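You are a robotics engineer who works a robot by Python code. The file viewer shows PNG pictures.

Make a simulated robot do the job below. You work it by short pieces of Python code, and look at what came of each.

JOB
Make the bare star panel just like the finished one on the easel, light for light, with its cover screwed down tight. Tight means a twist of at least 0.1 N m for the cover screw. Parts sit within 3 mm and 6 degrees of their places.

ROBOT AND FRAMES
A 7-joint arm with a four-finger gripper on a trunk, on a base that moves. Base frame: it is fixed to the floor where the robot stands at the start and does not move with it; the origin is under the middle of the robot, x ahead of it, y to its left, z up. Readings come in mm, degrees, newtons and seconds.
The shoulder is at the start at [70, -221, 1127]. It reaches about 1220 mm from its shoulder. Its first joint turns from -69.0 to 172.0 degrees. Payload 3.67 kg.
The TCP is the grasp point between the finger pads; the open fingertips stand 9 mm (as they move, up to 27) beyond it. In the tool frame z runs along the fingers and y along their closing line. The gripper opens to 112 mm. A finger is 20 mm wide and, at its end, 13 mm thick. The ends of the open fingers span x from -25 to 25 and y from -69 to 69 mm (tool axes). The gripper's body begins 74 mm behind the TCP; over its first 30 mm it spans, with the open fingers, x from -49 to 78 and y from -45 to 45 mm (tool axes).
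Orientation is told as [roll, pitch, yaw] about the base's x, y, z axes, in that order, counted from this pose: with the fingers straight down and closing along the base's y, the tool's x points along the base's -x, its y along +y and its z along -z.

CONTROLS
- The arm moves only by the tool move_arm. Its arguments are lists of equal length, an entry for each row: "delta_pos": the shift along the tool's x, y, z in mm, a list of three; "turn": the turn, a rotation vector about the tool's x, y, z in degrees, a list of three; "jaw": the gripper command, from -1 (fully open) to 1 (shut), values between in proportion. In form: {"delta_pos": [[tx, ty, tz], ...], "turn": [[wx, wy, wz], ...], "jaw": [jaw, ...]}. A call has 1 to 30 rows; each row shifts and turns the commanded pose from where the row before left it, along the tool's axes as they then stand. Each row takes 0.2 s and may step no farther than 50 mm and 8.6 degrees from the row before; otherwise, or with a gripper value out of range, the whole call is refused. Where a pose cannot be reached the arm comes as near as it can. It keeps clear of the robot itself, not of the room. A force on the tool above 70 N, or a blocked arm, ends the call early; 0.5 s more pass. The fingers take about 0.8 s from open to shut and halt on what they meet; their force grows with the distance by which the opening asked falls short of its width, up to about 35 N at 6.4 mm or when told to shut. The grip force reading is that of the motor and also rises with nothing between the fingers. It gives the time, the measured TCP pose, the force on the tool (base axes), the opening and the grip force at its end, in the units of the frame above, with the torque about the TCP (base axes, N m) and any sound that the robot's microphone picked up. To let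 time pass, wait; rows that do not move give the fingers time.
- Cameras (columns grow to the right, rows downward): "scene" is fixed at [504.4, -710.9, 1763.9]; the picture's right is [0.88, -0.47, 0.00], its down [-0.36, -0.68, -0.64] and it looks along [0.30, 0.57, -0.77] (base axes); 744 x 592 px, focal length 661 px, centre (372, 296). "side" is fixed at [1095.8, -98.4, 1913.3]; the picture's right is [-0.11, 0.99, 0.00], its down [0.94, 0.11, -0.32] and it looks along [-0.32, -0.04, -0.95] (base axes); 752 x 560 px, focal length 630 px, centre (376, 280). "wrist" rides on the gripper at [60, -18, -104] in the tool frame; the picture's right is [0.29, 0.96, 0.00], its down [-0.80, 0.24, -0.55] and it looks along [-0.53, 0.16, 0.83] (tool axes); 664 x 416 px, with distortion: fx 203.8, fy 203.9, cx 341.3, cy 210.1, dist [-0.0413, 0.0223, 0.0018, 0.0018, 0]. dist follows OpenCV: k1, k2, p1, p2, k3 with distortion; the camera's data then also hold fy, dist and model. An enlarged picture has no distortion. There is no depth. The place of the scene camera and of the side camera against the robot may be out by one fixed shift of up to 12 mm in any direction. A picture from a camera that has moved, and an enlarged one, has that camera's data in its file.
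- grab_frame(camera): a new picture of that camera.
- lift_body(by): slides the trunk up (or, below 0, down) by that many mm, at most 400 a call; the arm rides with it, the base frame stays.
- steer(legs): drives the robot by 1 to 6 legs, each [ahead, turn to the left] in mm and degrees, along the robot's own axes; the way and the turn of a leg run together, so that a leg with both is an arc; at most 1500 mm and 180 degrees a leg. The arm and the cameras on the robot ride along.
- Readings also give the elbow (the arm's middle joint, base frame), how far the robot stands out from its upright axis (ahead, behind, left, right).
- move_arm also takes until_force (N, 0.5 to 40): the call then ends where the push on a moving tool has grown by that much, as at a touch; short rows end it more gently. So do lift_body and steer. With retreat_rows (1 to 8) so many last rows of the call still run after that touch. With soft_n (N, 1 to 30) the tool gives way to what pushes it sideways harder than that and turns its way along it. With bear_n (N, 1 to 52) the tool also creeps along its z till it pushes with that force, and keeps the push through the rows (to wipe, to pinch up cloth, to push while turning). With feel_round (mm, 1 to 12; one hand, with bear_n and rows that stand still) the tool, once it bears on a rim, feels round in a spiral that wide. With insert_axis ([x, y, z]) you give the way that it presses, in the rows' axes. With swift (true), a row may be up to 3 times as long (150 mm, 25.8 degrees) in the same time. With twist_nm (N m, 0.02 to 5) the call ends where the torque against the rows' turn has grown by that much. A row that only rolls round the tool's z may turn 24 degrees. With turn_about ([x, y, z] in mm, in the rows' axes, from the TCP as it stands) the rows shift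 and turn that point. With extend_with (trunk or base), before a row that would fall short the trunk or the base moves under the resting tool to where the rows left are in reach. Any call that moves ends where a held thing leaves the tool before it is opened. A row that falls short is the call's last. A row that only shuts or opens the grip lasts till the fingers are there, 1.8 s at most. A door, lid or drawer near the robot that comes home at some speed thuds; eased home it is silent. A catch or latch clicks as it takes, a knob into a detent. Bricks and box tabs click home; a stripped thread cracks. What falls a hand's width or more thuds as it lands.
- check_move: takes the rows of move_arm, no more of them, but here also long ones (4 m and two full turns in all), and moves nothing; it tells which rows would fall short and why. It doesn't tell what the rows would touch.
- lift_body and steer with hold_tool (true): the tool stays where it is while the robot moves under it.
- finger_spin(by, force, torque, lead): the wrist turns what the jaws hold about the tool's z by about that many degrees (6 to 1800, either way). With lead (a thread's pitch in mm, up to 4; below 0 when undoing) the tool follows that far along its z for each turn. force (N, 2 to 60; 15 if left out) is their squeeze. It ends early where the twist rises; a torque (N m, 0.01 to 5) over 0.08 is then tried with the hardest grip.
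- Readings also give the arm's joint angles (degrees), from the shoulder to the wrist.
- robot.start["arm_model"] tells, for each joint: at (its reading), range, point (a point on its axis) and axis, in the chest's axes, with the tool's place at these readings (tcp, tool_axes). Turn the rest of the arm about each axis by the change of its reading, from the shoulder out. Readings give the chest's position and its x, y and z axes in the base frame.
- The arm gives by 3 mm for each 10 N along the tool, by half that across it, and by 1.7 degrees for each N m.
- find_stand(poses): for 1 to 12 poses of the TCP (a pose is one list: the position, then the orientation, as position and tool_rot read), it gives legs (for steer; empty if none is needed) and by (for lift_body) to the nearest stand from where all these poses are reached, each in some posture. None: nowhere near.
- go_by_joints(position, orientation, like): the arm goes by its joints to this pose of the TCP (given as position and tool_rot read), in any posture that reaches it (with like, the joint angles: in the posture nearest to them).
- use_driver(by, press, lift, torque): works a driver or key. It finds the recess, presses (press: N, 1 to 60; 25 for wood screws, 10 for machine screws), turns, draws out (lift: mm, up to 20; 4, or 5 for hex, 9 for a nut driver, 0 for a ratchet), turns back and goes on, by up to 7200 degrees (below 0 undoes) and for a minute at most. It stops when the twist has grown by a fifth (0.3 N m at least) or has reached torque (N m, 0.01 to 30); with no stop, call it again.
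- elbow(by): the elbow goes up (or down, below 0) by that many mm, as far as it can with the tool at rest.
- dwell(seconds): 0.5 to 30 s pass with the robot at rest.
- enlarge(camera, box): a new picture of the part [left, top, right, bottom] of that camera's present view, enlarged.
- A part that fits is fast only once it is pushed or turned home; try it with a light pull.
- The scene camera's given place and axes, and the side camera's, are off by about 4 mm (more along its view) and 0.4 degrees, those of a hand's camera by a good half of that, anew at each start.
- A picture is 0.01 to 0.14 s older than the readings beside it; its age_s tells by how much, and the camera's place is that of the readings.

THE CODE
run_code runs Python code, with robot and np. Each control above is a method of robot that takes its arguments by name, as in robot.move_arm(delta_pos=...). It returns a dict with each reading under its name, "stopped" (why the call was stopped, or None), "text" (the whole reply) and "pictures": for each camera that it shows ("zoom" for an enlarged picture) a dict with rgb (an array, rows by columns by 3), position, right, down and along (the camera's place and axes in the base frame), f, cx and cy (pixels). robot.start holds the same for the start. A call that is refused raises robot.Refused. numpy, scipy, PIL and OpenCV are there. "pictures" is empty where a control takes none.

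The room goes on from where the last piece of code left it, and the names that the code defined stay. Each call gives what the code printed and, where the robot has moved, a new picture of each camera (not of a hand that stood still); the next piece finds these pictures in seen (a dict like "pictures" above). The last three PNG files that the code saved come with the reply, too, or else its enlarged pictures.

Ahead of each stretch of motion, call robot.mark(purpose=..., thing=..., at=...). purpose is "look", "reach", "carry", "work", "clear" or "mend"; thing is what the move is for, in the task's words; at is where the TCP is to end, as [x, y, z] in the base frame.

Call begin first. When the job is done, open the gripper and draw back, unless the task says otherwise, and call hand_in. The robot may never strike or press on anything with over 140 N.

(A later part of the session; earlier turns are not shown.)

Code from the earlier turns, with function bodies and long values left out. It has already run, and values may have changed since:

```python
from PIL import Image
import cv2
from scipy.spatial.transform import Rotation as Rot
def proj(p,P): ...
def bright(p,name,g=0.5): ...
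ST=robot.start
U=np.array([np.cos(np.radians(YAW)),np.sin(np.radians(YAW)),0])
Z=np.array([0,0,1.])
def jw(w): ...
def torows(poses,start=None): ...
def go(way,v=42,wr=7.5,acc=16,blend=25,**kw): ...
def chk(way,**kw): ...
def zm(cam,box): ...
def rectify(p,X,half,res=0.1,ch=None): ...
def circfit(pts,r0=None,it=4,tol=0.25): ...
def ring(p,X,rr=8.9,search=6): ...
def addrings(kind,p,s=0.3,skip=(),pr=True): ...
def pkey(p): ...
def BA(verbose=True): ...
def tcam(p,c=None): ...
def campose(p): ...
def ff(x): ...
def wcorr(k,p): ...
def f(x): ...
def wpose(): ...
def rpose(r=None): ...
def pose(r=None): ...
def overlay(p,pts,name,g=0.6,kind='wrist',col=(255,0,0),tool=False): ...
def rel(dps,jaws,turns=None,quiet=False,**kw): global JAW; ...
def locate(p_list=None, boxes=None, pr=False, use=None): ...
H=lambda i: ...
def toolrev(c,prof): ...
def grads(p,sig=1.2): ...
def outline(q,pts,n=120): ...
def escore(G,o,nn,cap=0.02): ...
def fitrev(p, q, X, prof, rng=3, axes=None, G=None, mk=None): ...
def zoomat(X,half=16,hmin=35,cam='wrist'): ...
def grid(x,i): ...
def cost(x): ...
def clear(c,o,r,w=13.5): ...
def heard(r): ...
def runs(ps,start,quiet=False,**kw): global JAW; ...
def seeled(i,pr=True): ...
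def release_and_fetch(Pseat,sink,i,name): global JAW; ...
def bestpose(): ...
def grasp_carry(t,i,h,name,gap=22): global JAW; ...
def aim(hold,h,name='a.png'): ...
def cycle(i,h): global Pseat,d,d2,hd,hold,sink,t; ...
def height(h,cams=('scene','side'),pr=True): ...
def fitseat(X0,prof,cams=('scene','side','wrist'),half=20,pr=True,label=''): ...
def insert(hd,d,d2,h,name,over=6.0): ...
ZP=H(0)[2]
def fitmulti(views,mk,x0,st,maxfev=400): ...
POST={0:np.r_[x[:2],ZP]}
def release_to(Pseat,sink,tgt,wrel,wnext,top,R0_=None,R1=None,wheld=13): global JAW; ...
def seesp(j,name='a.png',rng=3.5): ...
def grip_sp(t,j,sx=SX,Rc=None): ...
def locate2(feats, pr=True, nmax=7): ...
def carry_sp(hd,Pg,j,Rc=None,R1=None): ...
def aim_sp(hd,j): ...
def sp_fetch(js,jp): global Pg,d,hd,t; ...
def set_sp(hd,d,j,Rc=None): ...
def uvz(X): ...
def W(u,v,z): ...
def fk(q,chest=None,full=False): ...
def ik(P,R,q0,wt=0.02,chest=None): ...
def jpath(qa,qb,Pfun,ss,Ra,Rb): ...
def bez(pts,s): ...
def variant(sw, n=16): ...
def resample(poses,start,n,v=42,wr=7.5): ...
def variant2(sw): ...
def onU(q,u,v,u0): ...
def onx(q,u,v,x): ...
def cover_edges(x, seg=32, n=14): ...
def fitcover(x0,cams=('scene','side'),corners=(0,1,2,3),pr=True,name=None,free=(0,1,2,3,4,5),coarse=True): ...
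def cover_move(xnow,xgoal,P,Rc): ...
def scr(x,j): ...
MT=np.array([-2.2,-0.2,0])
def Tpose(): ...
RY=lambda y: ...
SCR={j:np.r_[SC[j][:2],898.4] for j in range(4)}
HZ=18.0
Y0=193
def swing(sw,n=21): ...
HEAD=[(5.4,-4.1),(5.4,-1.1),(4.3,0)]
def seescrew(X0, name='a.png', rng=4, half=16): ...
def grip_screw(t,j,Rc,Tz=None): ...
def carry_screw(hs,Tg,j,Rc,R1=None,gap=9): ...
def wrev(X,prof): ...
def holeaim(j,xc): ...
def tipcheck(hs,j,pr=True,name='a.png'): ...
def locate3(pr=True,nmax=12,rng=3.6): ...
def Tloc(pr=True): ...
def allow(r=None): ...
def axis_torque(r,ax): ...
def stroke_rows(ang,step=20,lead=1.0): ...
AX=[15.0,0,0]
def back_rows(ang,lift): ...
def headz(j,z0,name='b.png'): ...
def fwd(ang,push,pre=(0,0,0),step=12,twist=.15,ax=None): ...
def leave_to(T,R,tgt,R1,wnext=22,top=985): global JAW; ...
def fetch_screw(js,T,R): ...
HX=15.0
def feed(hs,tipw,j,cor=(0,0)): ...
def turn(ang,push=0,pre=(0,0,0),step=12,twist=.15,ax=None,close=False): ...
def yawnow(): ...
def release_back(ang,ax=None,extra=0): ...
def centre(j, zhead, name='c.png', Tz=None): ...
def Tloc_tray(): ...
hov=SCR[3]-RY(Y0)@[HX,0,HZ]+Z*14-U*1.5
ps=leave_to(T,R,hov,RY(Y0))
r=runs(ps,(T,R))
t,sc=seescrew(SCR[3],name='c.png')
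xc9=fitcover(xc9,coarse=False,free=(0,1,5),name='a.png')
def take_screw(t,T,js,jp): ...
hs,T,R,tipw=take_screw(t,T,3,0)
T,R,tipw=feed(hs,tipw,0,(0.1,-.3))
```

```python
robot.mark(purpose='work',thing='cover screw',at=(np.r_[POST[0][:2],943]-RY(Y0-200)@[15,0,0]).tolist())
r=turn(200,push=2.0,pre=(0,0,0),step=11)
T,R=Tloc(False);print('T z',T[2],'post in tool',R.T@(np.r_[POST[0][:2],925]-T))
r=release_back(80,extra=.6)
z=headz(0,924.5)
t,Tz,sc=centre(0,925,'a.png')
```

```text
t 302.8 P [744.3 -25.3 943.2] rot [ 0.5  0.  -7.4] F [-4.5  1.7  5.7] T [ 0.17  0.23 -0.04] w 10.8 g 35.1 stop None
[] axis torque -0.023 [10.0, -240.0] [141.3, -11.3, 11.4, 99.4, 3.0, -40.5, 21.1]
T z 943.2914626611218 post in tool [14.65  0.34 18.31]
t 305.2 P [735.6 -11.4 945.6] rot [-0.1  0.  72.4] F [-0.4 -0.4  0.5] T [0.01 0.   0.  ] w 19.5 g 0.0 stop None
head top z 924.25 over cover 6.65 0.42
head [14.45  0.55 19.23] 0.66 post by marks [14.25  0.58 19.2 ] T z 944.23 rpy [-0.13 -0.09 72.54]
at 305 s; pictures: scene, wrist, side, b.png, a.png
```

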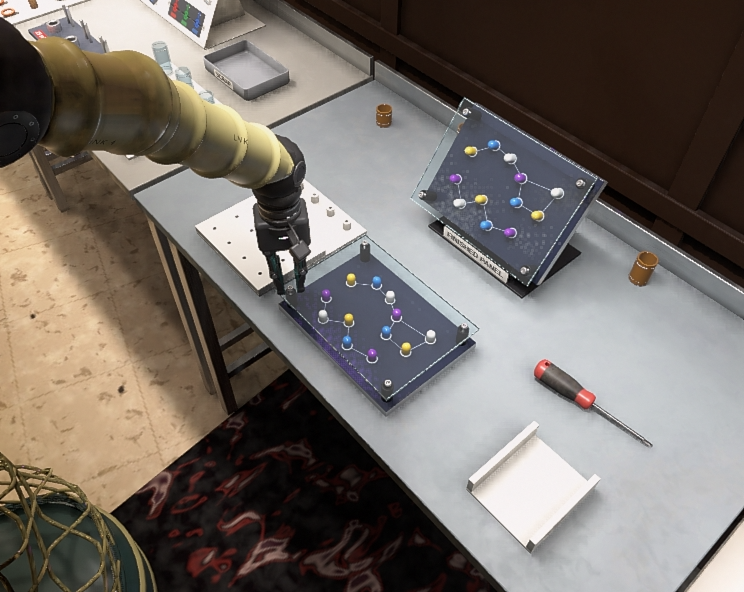

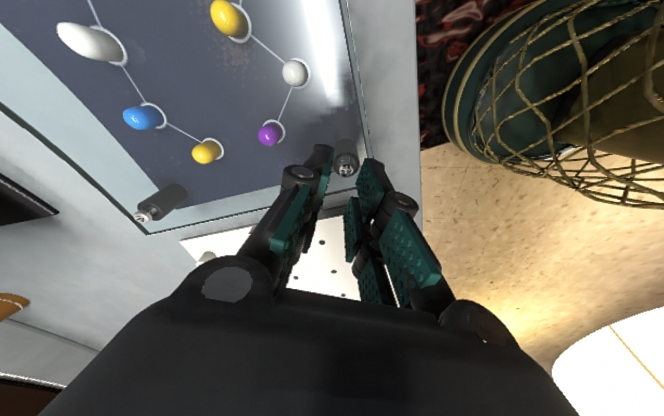

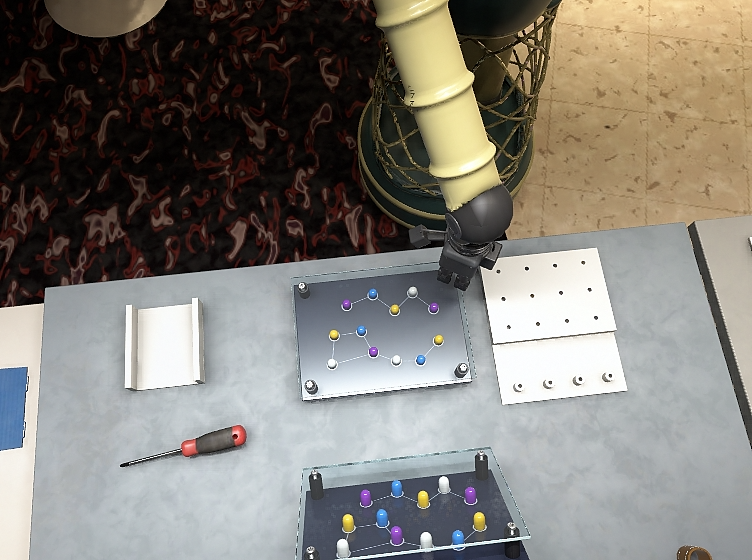

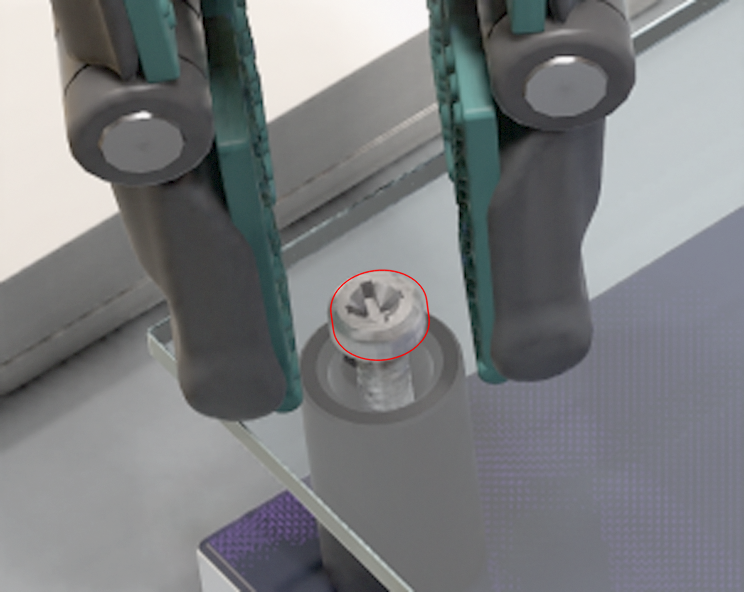

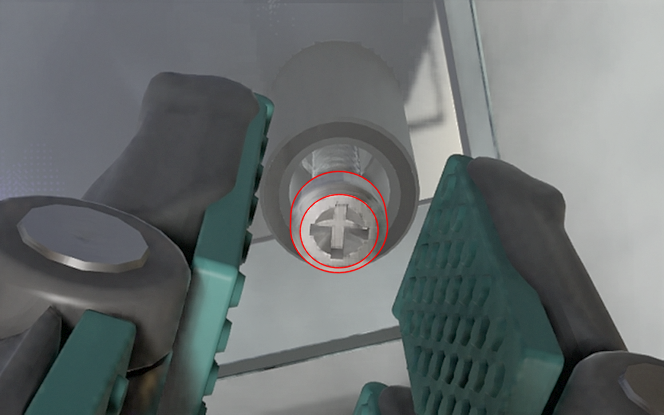

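```python
ZH={0:924.7,1:923.3,2:923.8,3:924.1};ZSEAT=921.9;TLOW=942.4
def cur_yaw(hi=240):
    y=float(ST['tool_rot'][2]);return y
def spin_back(ang,up=0):
    dp,tr=stroke_rows(-ang,20,0);dp[0]=[0,0,-up]
    return rel(dp,jw(20),tr,turn_about=list(map(float,AX)),swift=True)
def run_stroke(j,ang,step=12,twist=.12,name='c.png'):
    t,Tz,sc=centre(j,ZH[j],name)
    assert sc>.5 and abs(t[0]-15)<2.6 and abs(t[1])<2.6
    Tg=max(TLOW+ang/360,ZH[j]+18.7)
    robot.mark(purpose='work',thing='cover screw',at=(np.r_[POST[j][:2],Tg]-rpose()[1]@Rot.from_euler('z',ang,degrees=True).apply([15,0,0])).tolist())
    R0_=rpose()[1]
    r=turn(ang,push=0.3,pre=(t[0]-15,t[1],Tz-Tg),close=True,step=step,twist=twist)
    a=np.degrees(Rot.from_matrix(R0_.T@rpose()[1]).as_rotvec()[2])%360
    ZH[j]-=a/360
    print('turned',round(a),'head z est',round(ZH[j],2),'w',r['gripper_width'])
    return r,a
spin_back(146)
r,a=run_stroke(0,225)
if r['stopped'] is None:
    release_back(225,extra=.9)
    r,a=run_stroke(0,225)
if r['stopped'] is None:
    release_back(80,extra=.9)
    z=headz(0,923.3);t,Tz,sc=centre(0,ZH[0],'a.png')
```

```text
t 307.5 P [719.5 -33.7 944.8] rot [   0.    -0.1 -141.2] F [-0.5  0.3 -0.4] T [-0.01  0.    0.04] w 19.5 g 0.1 stop None
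head [14.5  -0.8  19.62] 0.64 post by marks [15.03 -1.   19.67] T z 944.32 rpy [  -0.02    0.01 -141.18]
t 313.1 P [743.6 -25.7 944. ] rot [ 0.1  0.  -6.7] F [-2.2 -3.7 -0.3] T [-0.05 -0.02  0.06] w 10.5 g 34.8 stop None
[] axis torque 0.001 [20.0, -240.0] [141.3, -10.9, 11.9, 99.4, 1.8, -40.5, 21.4]
turned 226 head z est 924.07 w 10.5
t 317.0 P [717.4 -33.3 943.6] rot [  -0.1    0.4 -141.3] F [-0.2  0.2 -0.3] T [ 0.02  0.   -0.02] w 19.6 g 0.1 stop None
head [15.4 -0.2 19.3] 0.68 post by marks [15.82 -0.24 19.73] T z 943.37 rpy [  -0.03    0.41 -141.14]
t 322.8 P [745.3 -24.9 945. ] rot [ 0.1  0.2 -6.8] F [-2.4 -4.6  0.7] T [-0.14  0.06  0.07] w 10.6 g 35.2 stop None
[] axis torque -0.003 [20.0, -240.0] [141.1, -10.5, 12.3, 99.2, 0.7, -40.9, 22.3]
turned 226 head z est 923.45 w 10.6
t 325.5 P [732.9  -9.5 946. ] rot [-0.1  0.  74. ] F [ 0.   0.5 -0.4] T [ 0.01  0.01 -0.01] w 20.2 g 0.0 stop None
head top z 922.65 over cover 5.05 0.39
head [15.4 -0.8 21.8] 0.68 post by marks [15.42 -0.76 21.89] T z 945.24 rpy [-0.12  0.11 73.91]
at 326 s; pictures: scene, wrist, side, c.png, b.png, a.png
```

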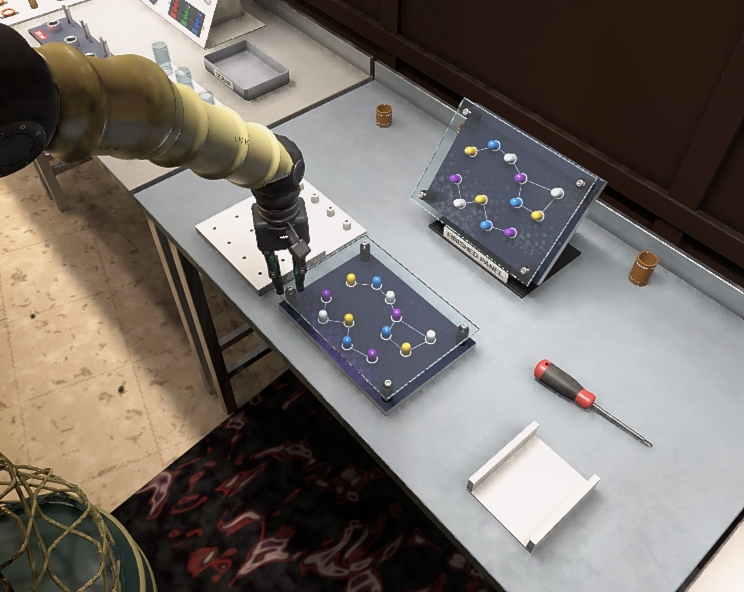

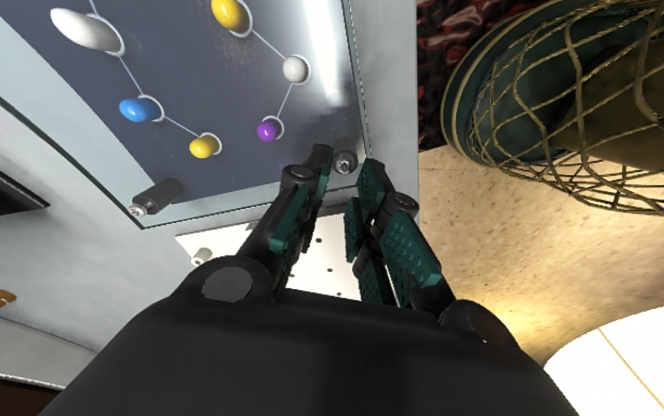

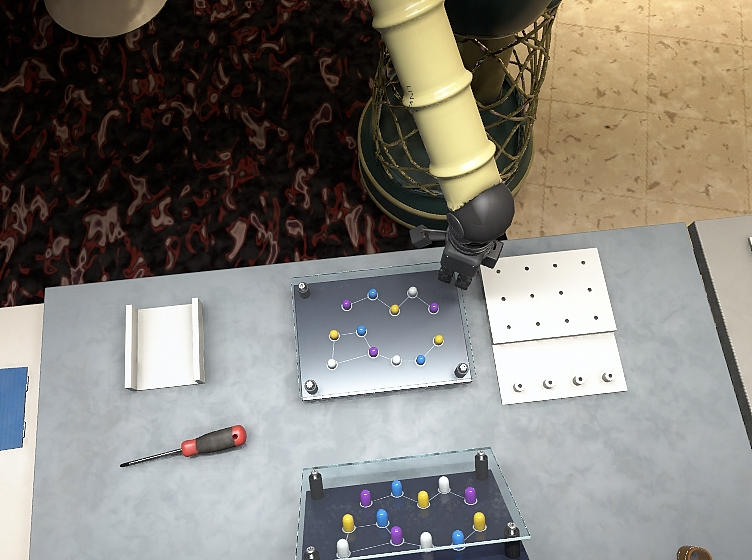

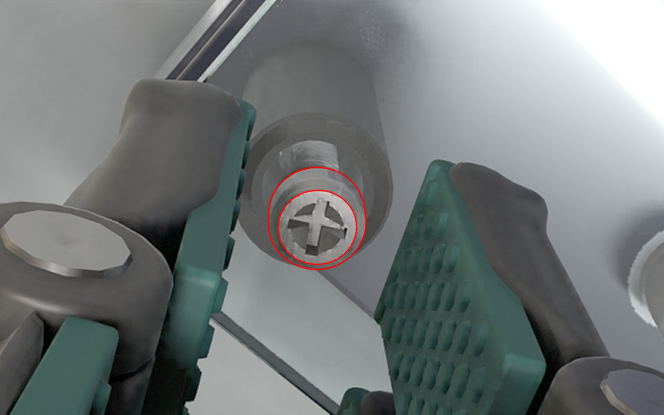

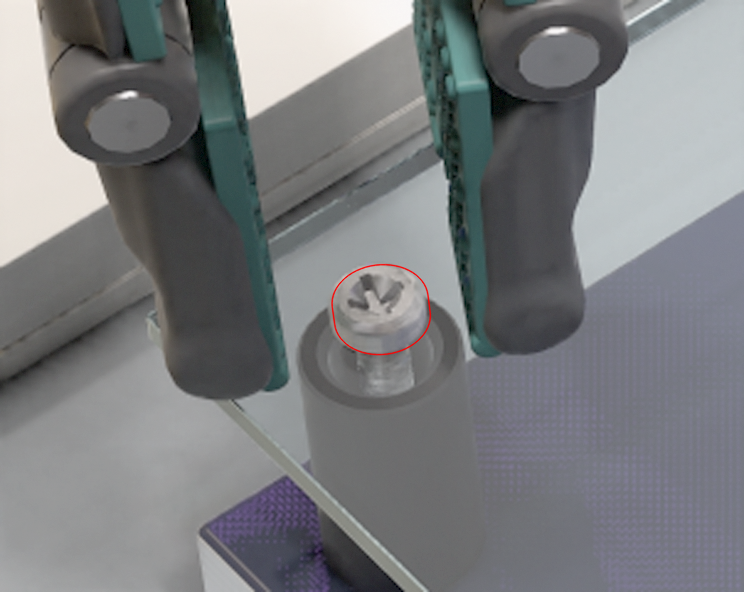

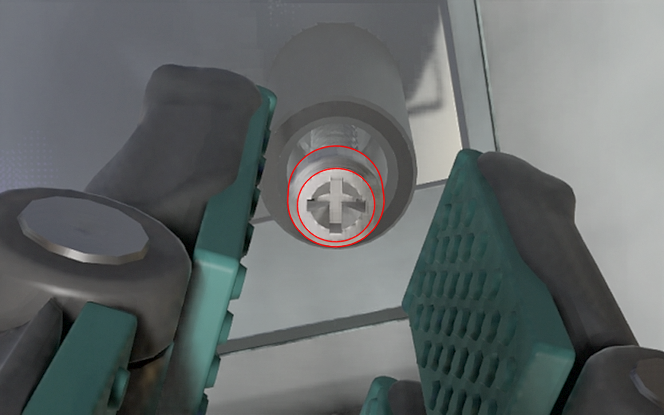

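```python
ZH[0]=923.1
spin_back(145,up=-.7)
r,a=run_stroke(0,225,step=10)
T,R=Tloc(False);print('T z',T[2])
if r['stopped'] is None:
    release_back(226,extra=.6)
    r,a=run_stroke(0,200,step=8.4)
    T,R=Tloc(False);print('T z',T[2])
p=zoomat(np.r_[POST[0][:2],918],14);bright(p,'a.png',.6)
p=zoomat(np.r_[POST[0][:2],922],18,hmin=20,cam='scene');bright(p,'b.png',.6)
```

```text
t 327.7 P [719.7 -33.1 944.9] rot [  -0.2    0.2 -141.4] F [ 0.1 -0.3 -0.6] T [-0.03  0.03 -0.03] w 20.2 g 0.1 stop None
head [14.8   0.15 20.16] 0.65 post by marks [15.37  0.05 20.25] T z 943.26 rpy [  -0.08    0.3  -141.37]
t 334.1 P [744.4 -25.1 943.7] rot [ 0.2  0.3 -6.6] F [-1.5 -2.3 -0.2] T [-0.02  0.03  0.04] w 10.8 g 34.8 stop None
[] axis torque 0.003 [20.0, -240.0] [141.0, -10.0, 12.7, 99.3, -0.3, -40.8, 22.9]
turned 225 head z est 922.47 w 10.8
T z 942.8496657659846
t 338.0 P [717.7 -35.3 945. ] rot [   0.     0.1 -140.4] F [-0.1  0.   0.7] T [ 0.01  0.01 -0.03] w 19.7 g 0.1 stop None
head [15.45 -0.45 21.53] 0.66 post by marks [15.83 -0.62 21.69] T z 944.0 rpy [  -0.1     0.06 -140.36]
t 344.3 P [744.3 -18.7 943.2] rot [ 0.2  0.  19.8] F [ 1.4 -3.   0.8] T [-0.06  0.03  0.07] w 10.8 g 34.9 stop None
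[] axis torque 0.021 [50.0, -220.0] [139.7, -5.5, 17.7, 99.1, -10.8, -41.3, 5.3]
turned 200 head z est 921.92 w 10.8
T z 943.1633313045418
at 344 s; pictures: scene, wrist, side, c.png, a.png, b.png
```

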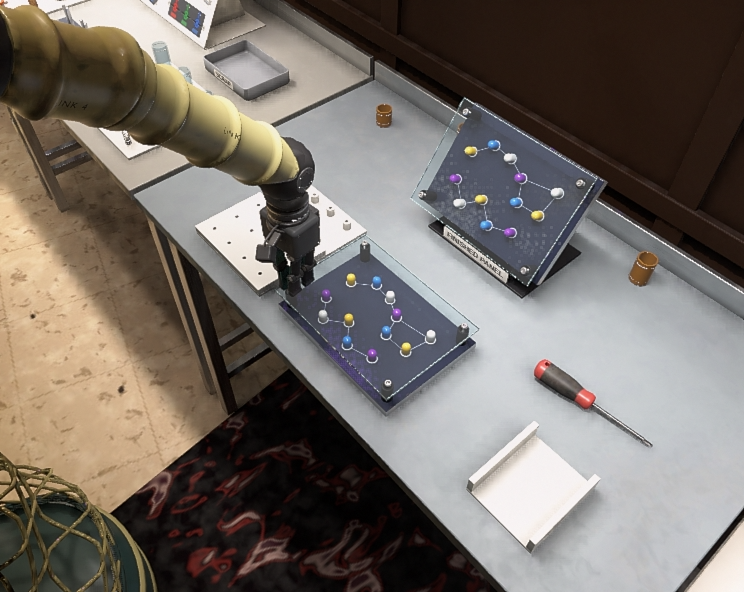

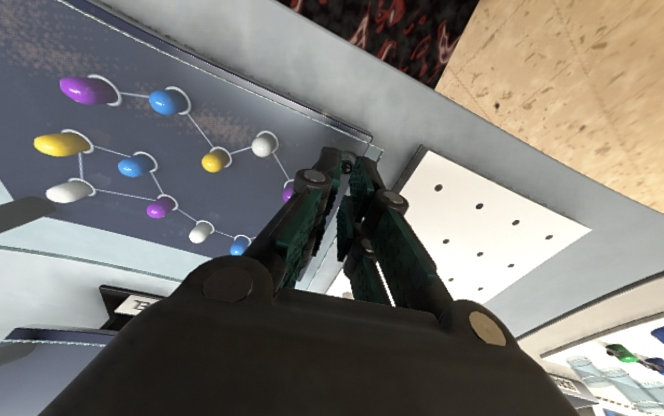

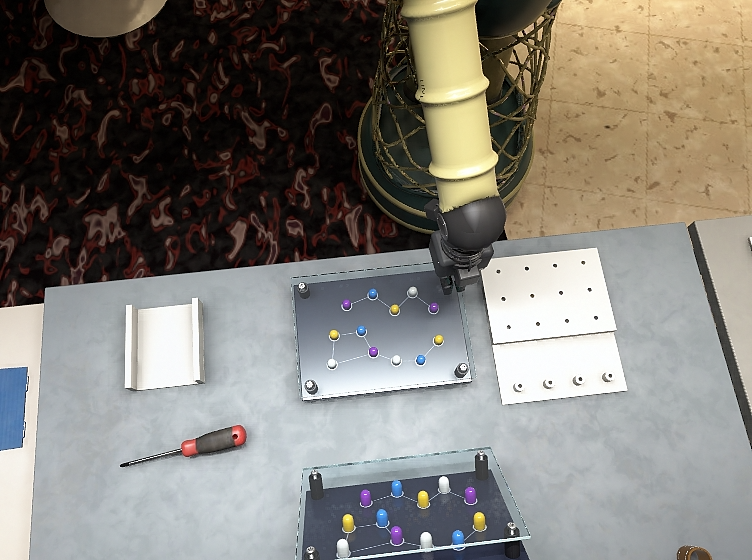

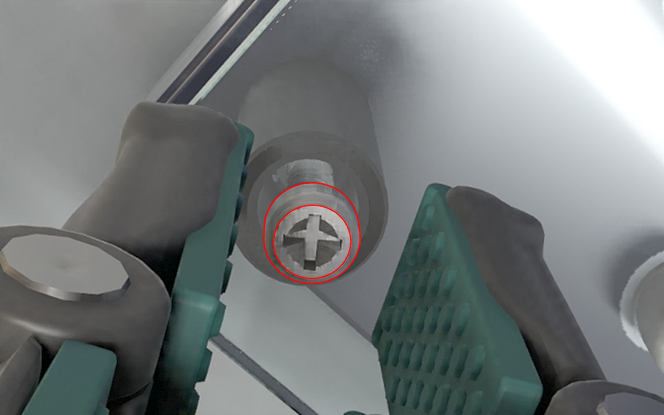

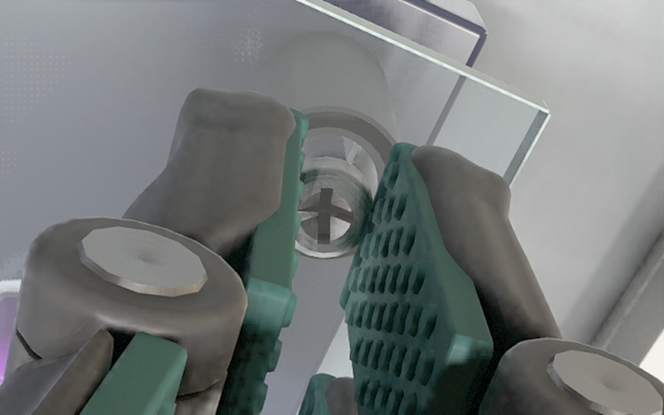

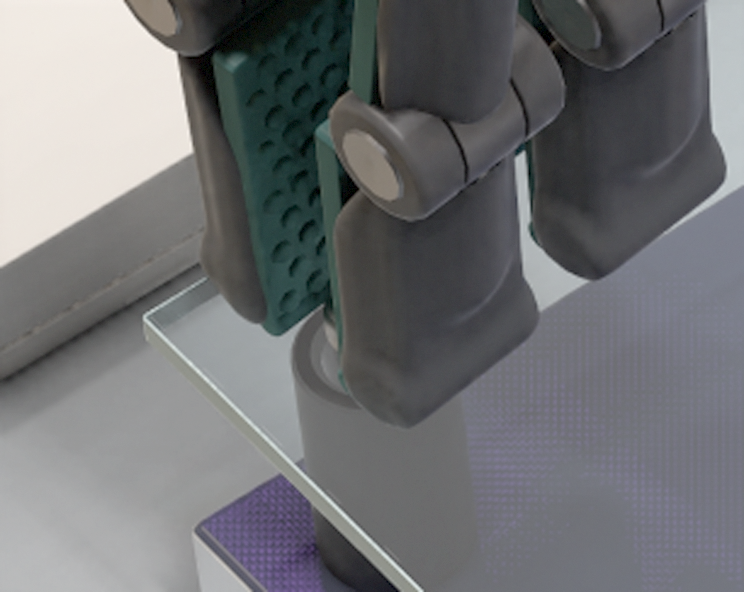

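```python
TLOW=942.0;ZH[0]=922.2
release_back(199,extra=.2)
r,a=run_stroke(0,200,step=8.4)
T,R=Tloc(False);print('T z',T[2])
p=zoomat(np.r_[POST[0][:2],918],14);bright(p,'a.png',.6)
p=zoomat(np.r_[POST[0][:2],922],18,hmin=20,cam='scene');bright(p,'b.png',.6)
print(r['text'])
```

```text
t 347.7 P [718.5 -32.9 943.4] rot [  -0.1    0.3 -141.4] F [-0.2  0.8  0.6] T [-0.01 -0.01 -0.01] w 19.9 g 0.0 stop None
head [14.8   0.8  21.03] 0.67 post by marks [15.12  0.72 21.08] T z 943.23 rpy [  -0.09    0.29 -141.5 ]
t 354.1 P [743.3 -18.4 942.3] rot [ 0.5  0.  18.4] F [-4.1 -0.6  0. ] T [-0.05  0.08  0.01] w 10.7 g 34.6 stop None
[] axis torque 0.021 [50.0, -220.0] [139.6, -5.3, 17.8, 99.2, -10.9, -41.3, 6.8]
turned 200 head z est 921.64 w 10.7
T z 941.8943666281448
time_s: 354.1
position: [743.3, -18.4, 942.3]
tool_rot: [0.5, 0.0, 18.4]
wrist_force: [-4.1, -0.6, 0.0]
mean force: [-4.36, -1.35, -0.16]
torque: [-0.05, 0.08, 0.01]
gripper_width: 10.7
grasp_force: 34.6
joint angles: [139.6, -5.3, 17.8, 99.2, -10.9, -41.3, 6.8]
elbow: [433.9, -163.0, 1497.9]
joints allow a turn about the tool's z of: [50.0, -220.0]
trunk travel left (down, up): [-575.0, 265.0]
robot x, y, heading: [-1.0, -0.4, 0.2]
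stands out: [813.0, 280.0, 300.0, 300.0]
chest position: [-0.1, -0.6, 1130.1]
chest axes: [[1.0, 0.0, 0.0], [0.0, 1.0, -0.0001], [0.0, 0.0001, 1.0]]
at 354 s; pictures: scene, wrist, side, c.png, a.png, b.png
```

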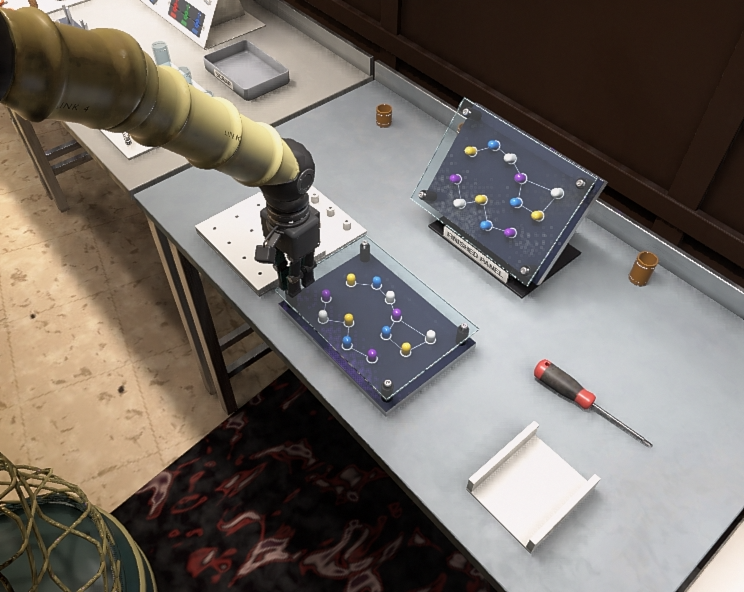

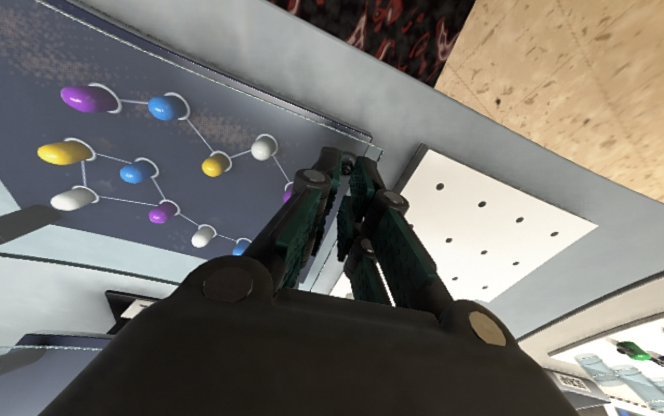

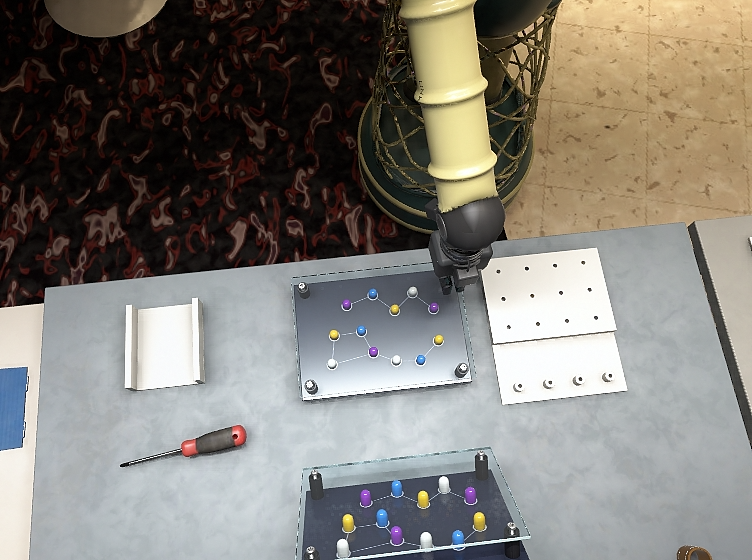

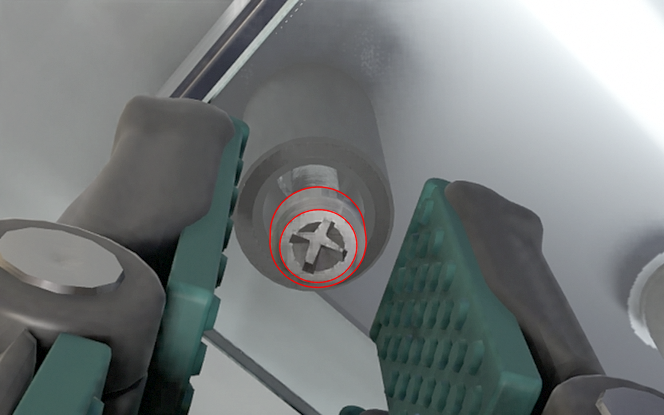

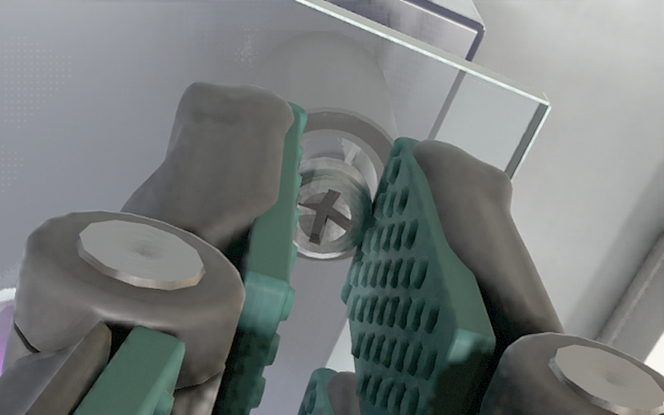

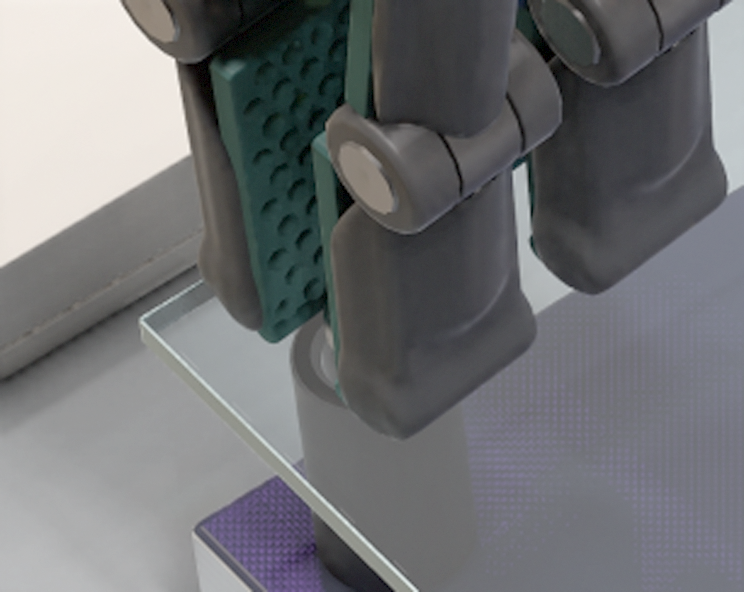

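```python
release_back(55,extra=1.2)
z=headz(0,923.3,name='c.png');t,Tz,sc=centre(0,ZH[0],'a.png')
p=zoomat(np.r_[POST[0][:2],918],12,hmin=14,cam='scene');bright(p,'b.png',.6)
```

```text
t 356.2 P [733.3  -7.9 943.8] rot [-0.3  0.  74. ] F [-0.3 -0.5  0.6] T [ 0.02 -0.04  0.02] w 20.5 g 0.0 stop None
head top z 920.85 over cover 3.25 0.39
head [15.45  0.25 22.14] 0.66 post by marks [15.38  0.28 22.1 ] T z 943.78 rpy [-0.21 -0.07 74.05]
at 356 s; pictures: scene, wrist, side, c.png, a.png, b.png
```

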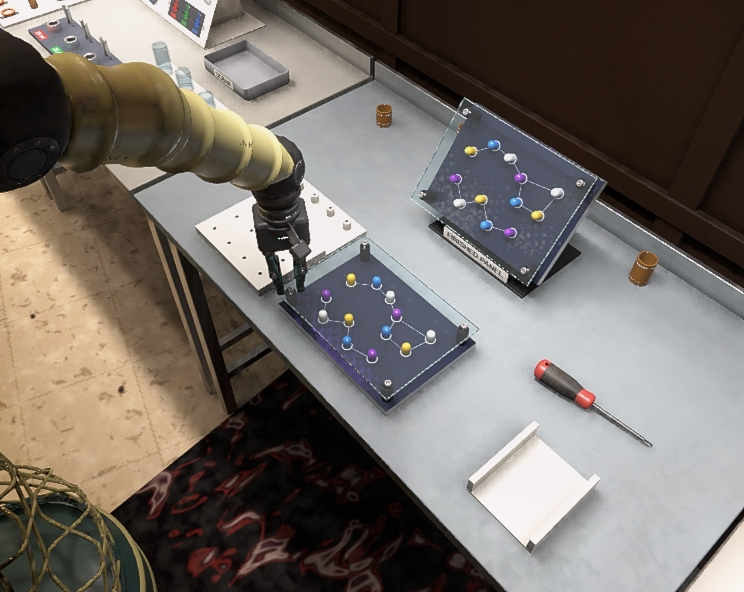

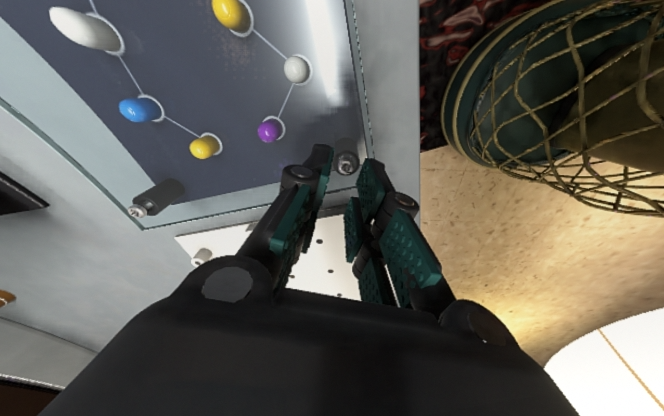

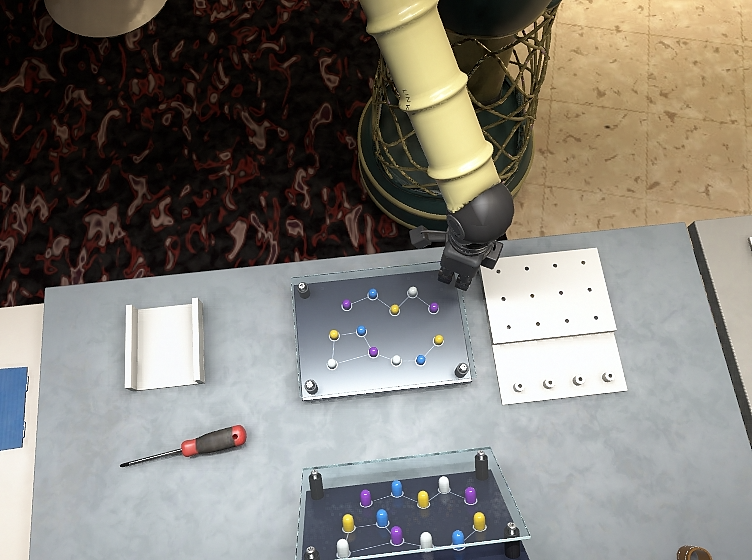

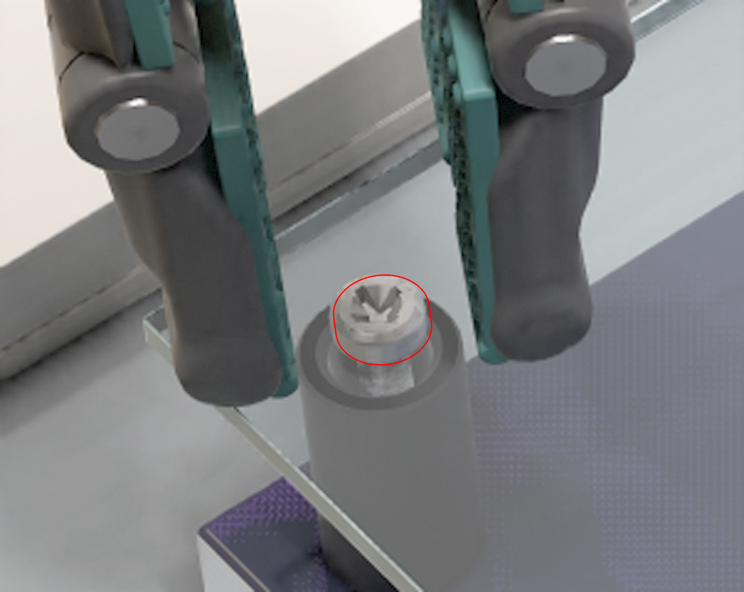

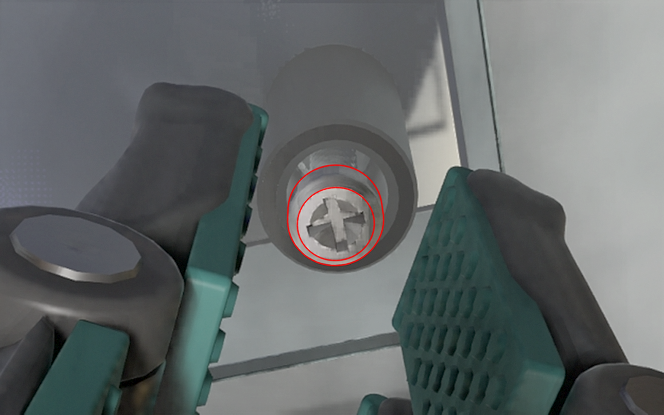

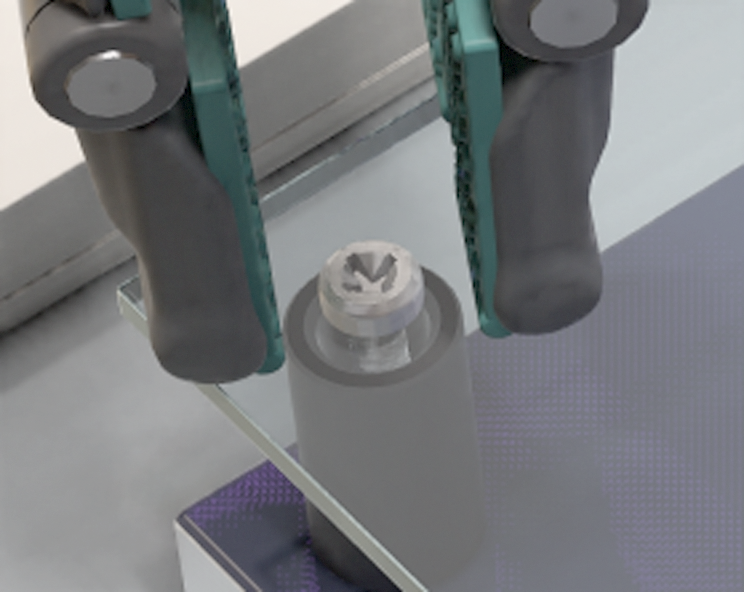

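```python
ZH[0]=921.6
spin_back(145,up=0)
r,a=run_stroke(0,200,step=8.4)
T,R=Tloc(False);print('T z',T[2])
p=zoomat(np.r_[POST[0][:2],918],14);bright(p,'a.png',.6)
print(r['text'])
```

```text
t 358.5 P [718.6 -32.  944. ] rot [  -0.3    0.1 -141.2] F [-0.5  0.2  0.3] T [-0.02 -0.02  0.03] w 20.5 g 0.1 stop None
head [13.9   0.3  21.21] 0.64 post by marks [14.47  0.13 21.18] T z 942.81 rpy [  -0.26    0.14 -141.23]
t 368.8 P [742.  -18.5 942.6] rot [ 0.5 -0.3 18.8] F [-1.4  4.6 -0.5] T [ 0.09 -0.06 -0.05] w 10.5 g 34.9 stop None
[] axis torque 0.022 [50.0, -220.0] [139.3, -4.1, 18.8, 99.4, -13.2, -41.1, 8.2]
turned 200 head z est 921.04 w 10.5
T z 941.682676623418
time_s: 368.8
position: [742.0, -18.5, 942.6]
tool_rot: [0.5, -0.3, 18.8]
wrist_force: [-1.4, 4.6, -0.5]
mean force: [-2.68, 3.97, -0.33]
torque: [0.09, -0.06, -0.05]
gripper_width: 10.5
grasp_force: 34.9
joint angles: [139.3, -4.1, 18.8, 99.4, -13.2, -41.1, 8.2]
elbow: [435.9, -171.2, 1496.3]
joints allow a turn about the tool's z of: [50.0, -220.0]
trunk travel left (down, up): [-575.0, 265.0]
robot x, y, heading: [-1.0, -0.4, 0.2]
stands out: [812.0, 280.0, 300.0, 300.0]
chest position: [-1.9, -0.1, 1130.1]
chest axes: [[1.0, 0.0001, 0.0], [-0.0001, 1.0, -0.0005], [0.0, 0.0005, 1.0]]
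at 369 s; pictures: scene, wrist, side, c.png, a.png
```

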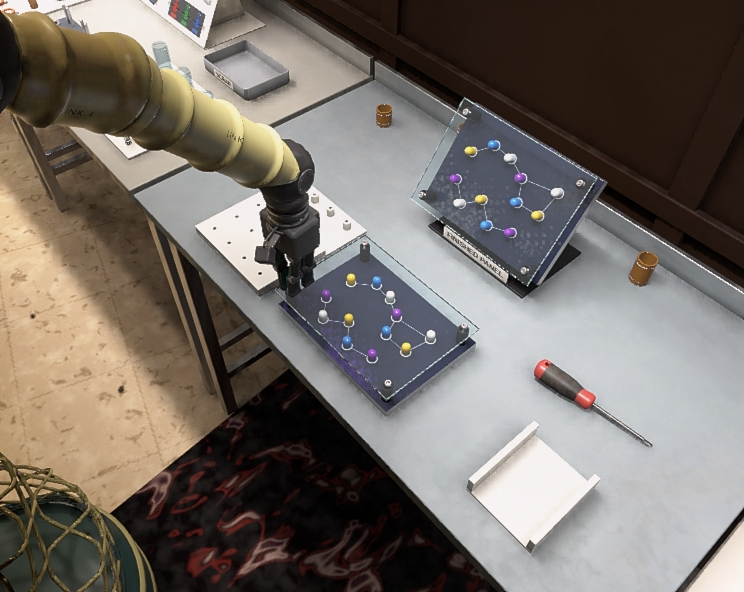

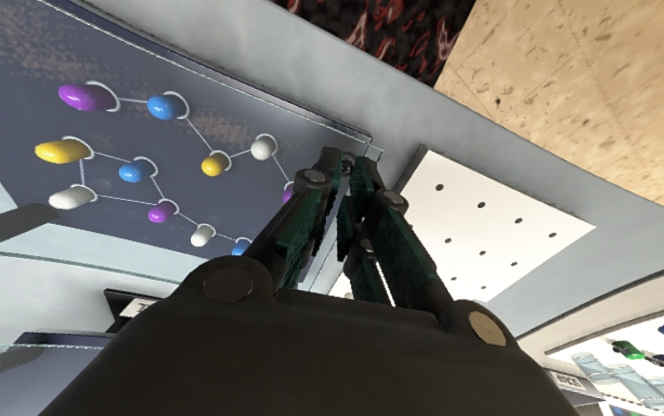

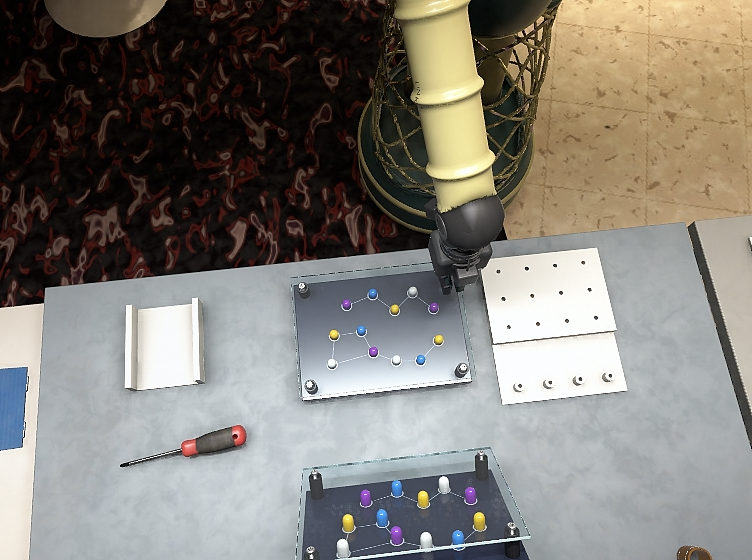

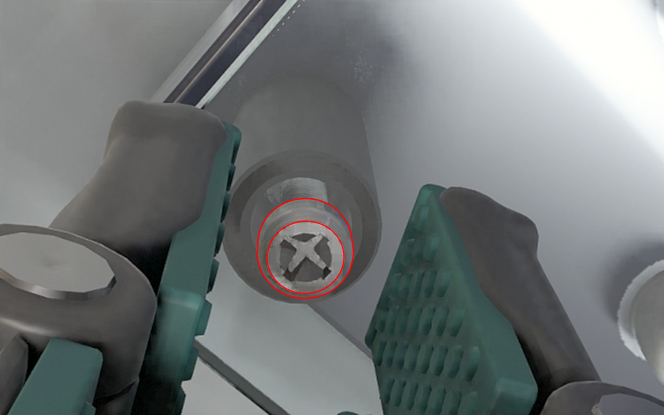

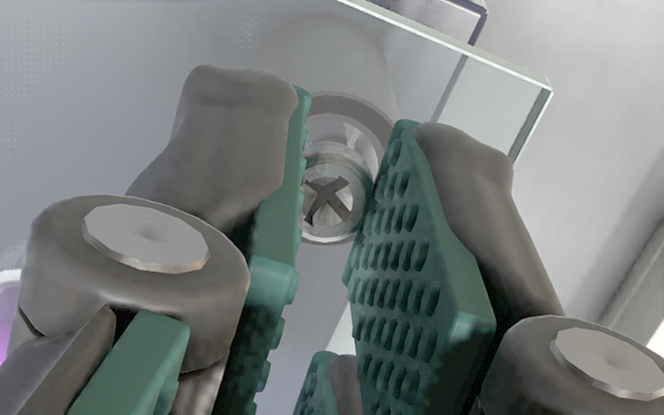

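```python
release_back(55,extra=1.4)
z=headz(0,921.3,name=None);t,Tz,sc=centre(0,ZH[0],None)
def fitpair(p,q,Xs,Xh):
    # spacer top ring and head, each by edges, in one picture
    G=grads(p)
    best=[]
    for X,profs in ((Xs,([(8.95,0)],[(6.9,0)])),(Xh,(HEAD,[(4.3,0)]))):
        X=np.array(X,float)
        for rng,st in ((2,.2),(.3,.04)):
            g=np.arange(-rng,rng+1e-6,st);D=np.stack(np.meshgrid(g,g),-1).reshape(-1,2);tot=0
            for prof in profs:
                pts=wrev(X,prof);o,nn=outline(q,pts,80);c0=pts.mean(0);J=np.array([proj(q,c0+a)-proj(q,c0) for a in np.eye(3)[:2]])
                tot=tot+escore(G,o[None]+(D@J)[:,None],nn[None])/len(profs)
            k=tot.argmax();X=X+np.r_[D[k],0]
        best.append(X)
    return best
def rel3d(j,cams,zh=921.5):
    Xs=np.r_[POST[j][:2],913.8];Xh=np.r_[POST[j][:2],zh];A=np.zeros((3,3));b=np.zeros(3);ims=[]
    for cam in cams:
        p=zoomat(Xs+Z*3,13,hmin=35 if cam=='wrist' else 20,cam=cam);q=wcorr(cam,p)
        s,h=fitpair(p,q,Xs,Xh);d=h-q['position'];d/=np.linalg.norm(d);M=np.eye(3)-np.outer(d,d);A+=M;b+=M@(h-s)
        overlay(p,[wrev(s,[(8.95,0)]),wrev(s,[(6.9,0)]),wrev(h,HEAD),wrev(h,[(4.3,0)])],'t.png',kind=cam,g=.7)
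        u,v=proj(q,s+Z*3);ims.append(cv2.getRectSubPix(np.array(Image.open('t.png')),(260,260),(float(u),float(v))))
    x=np.linalg.solve(A,b);print('screw',j,'head top from spacer top',x)
    return x,np.hstack(ims)
import os
o=[rel3d(0,('scene','wrist'))[1]]+[rel3d(j,('scene','side'),ZH[j])[1] for j in (1,2,3)]
os.remove('t.png')
Image.fromarray(np.vstack([np.hstack(o[:2]),np.hstack(o[2:])])).save('a.png')
p=zoomat(np.r_[POST[0][:2],918],12,hmin=14,cam='scene');bright(p,'b.png',.8)
```

```text
t 371.9 P [734.3  -9.  944.2] rot [ 0.   0.1 74. ] F [-0.5  0.1  0. ] T [-0.02 -0.01  0.02] w 20.0 g 0.1 stop None
head top z 920.25 over cover 2.65 0.4
head [14.65  0.4  22.69] 0.67 post by marks [14.23  0.39 22.91] T z 943.74 rpy [-0.04 -0.09 74.04]
screw 0 head top from spacer top [0.31 0.05 7.82]
screw 1 head top from spacer top [ 0.14 -0.83 10.11]
screw 2 head top from spacer top [-0.32 -0.36  9.89]
screw 3 head top from spacer top [ 0.13 -0.45 10.59]
at 372 s; pictures: scene, wrist, side, a.png, b.png
```

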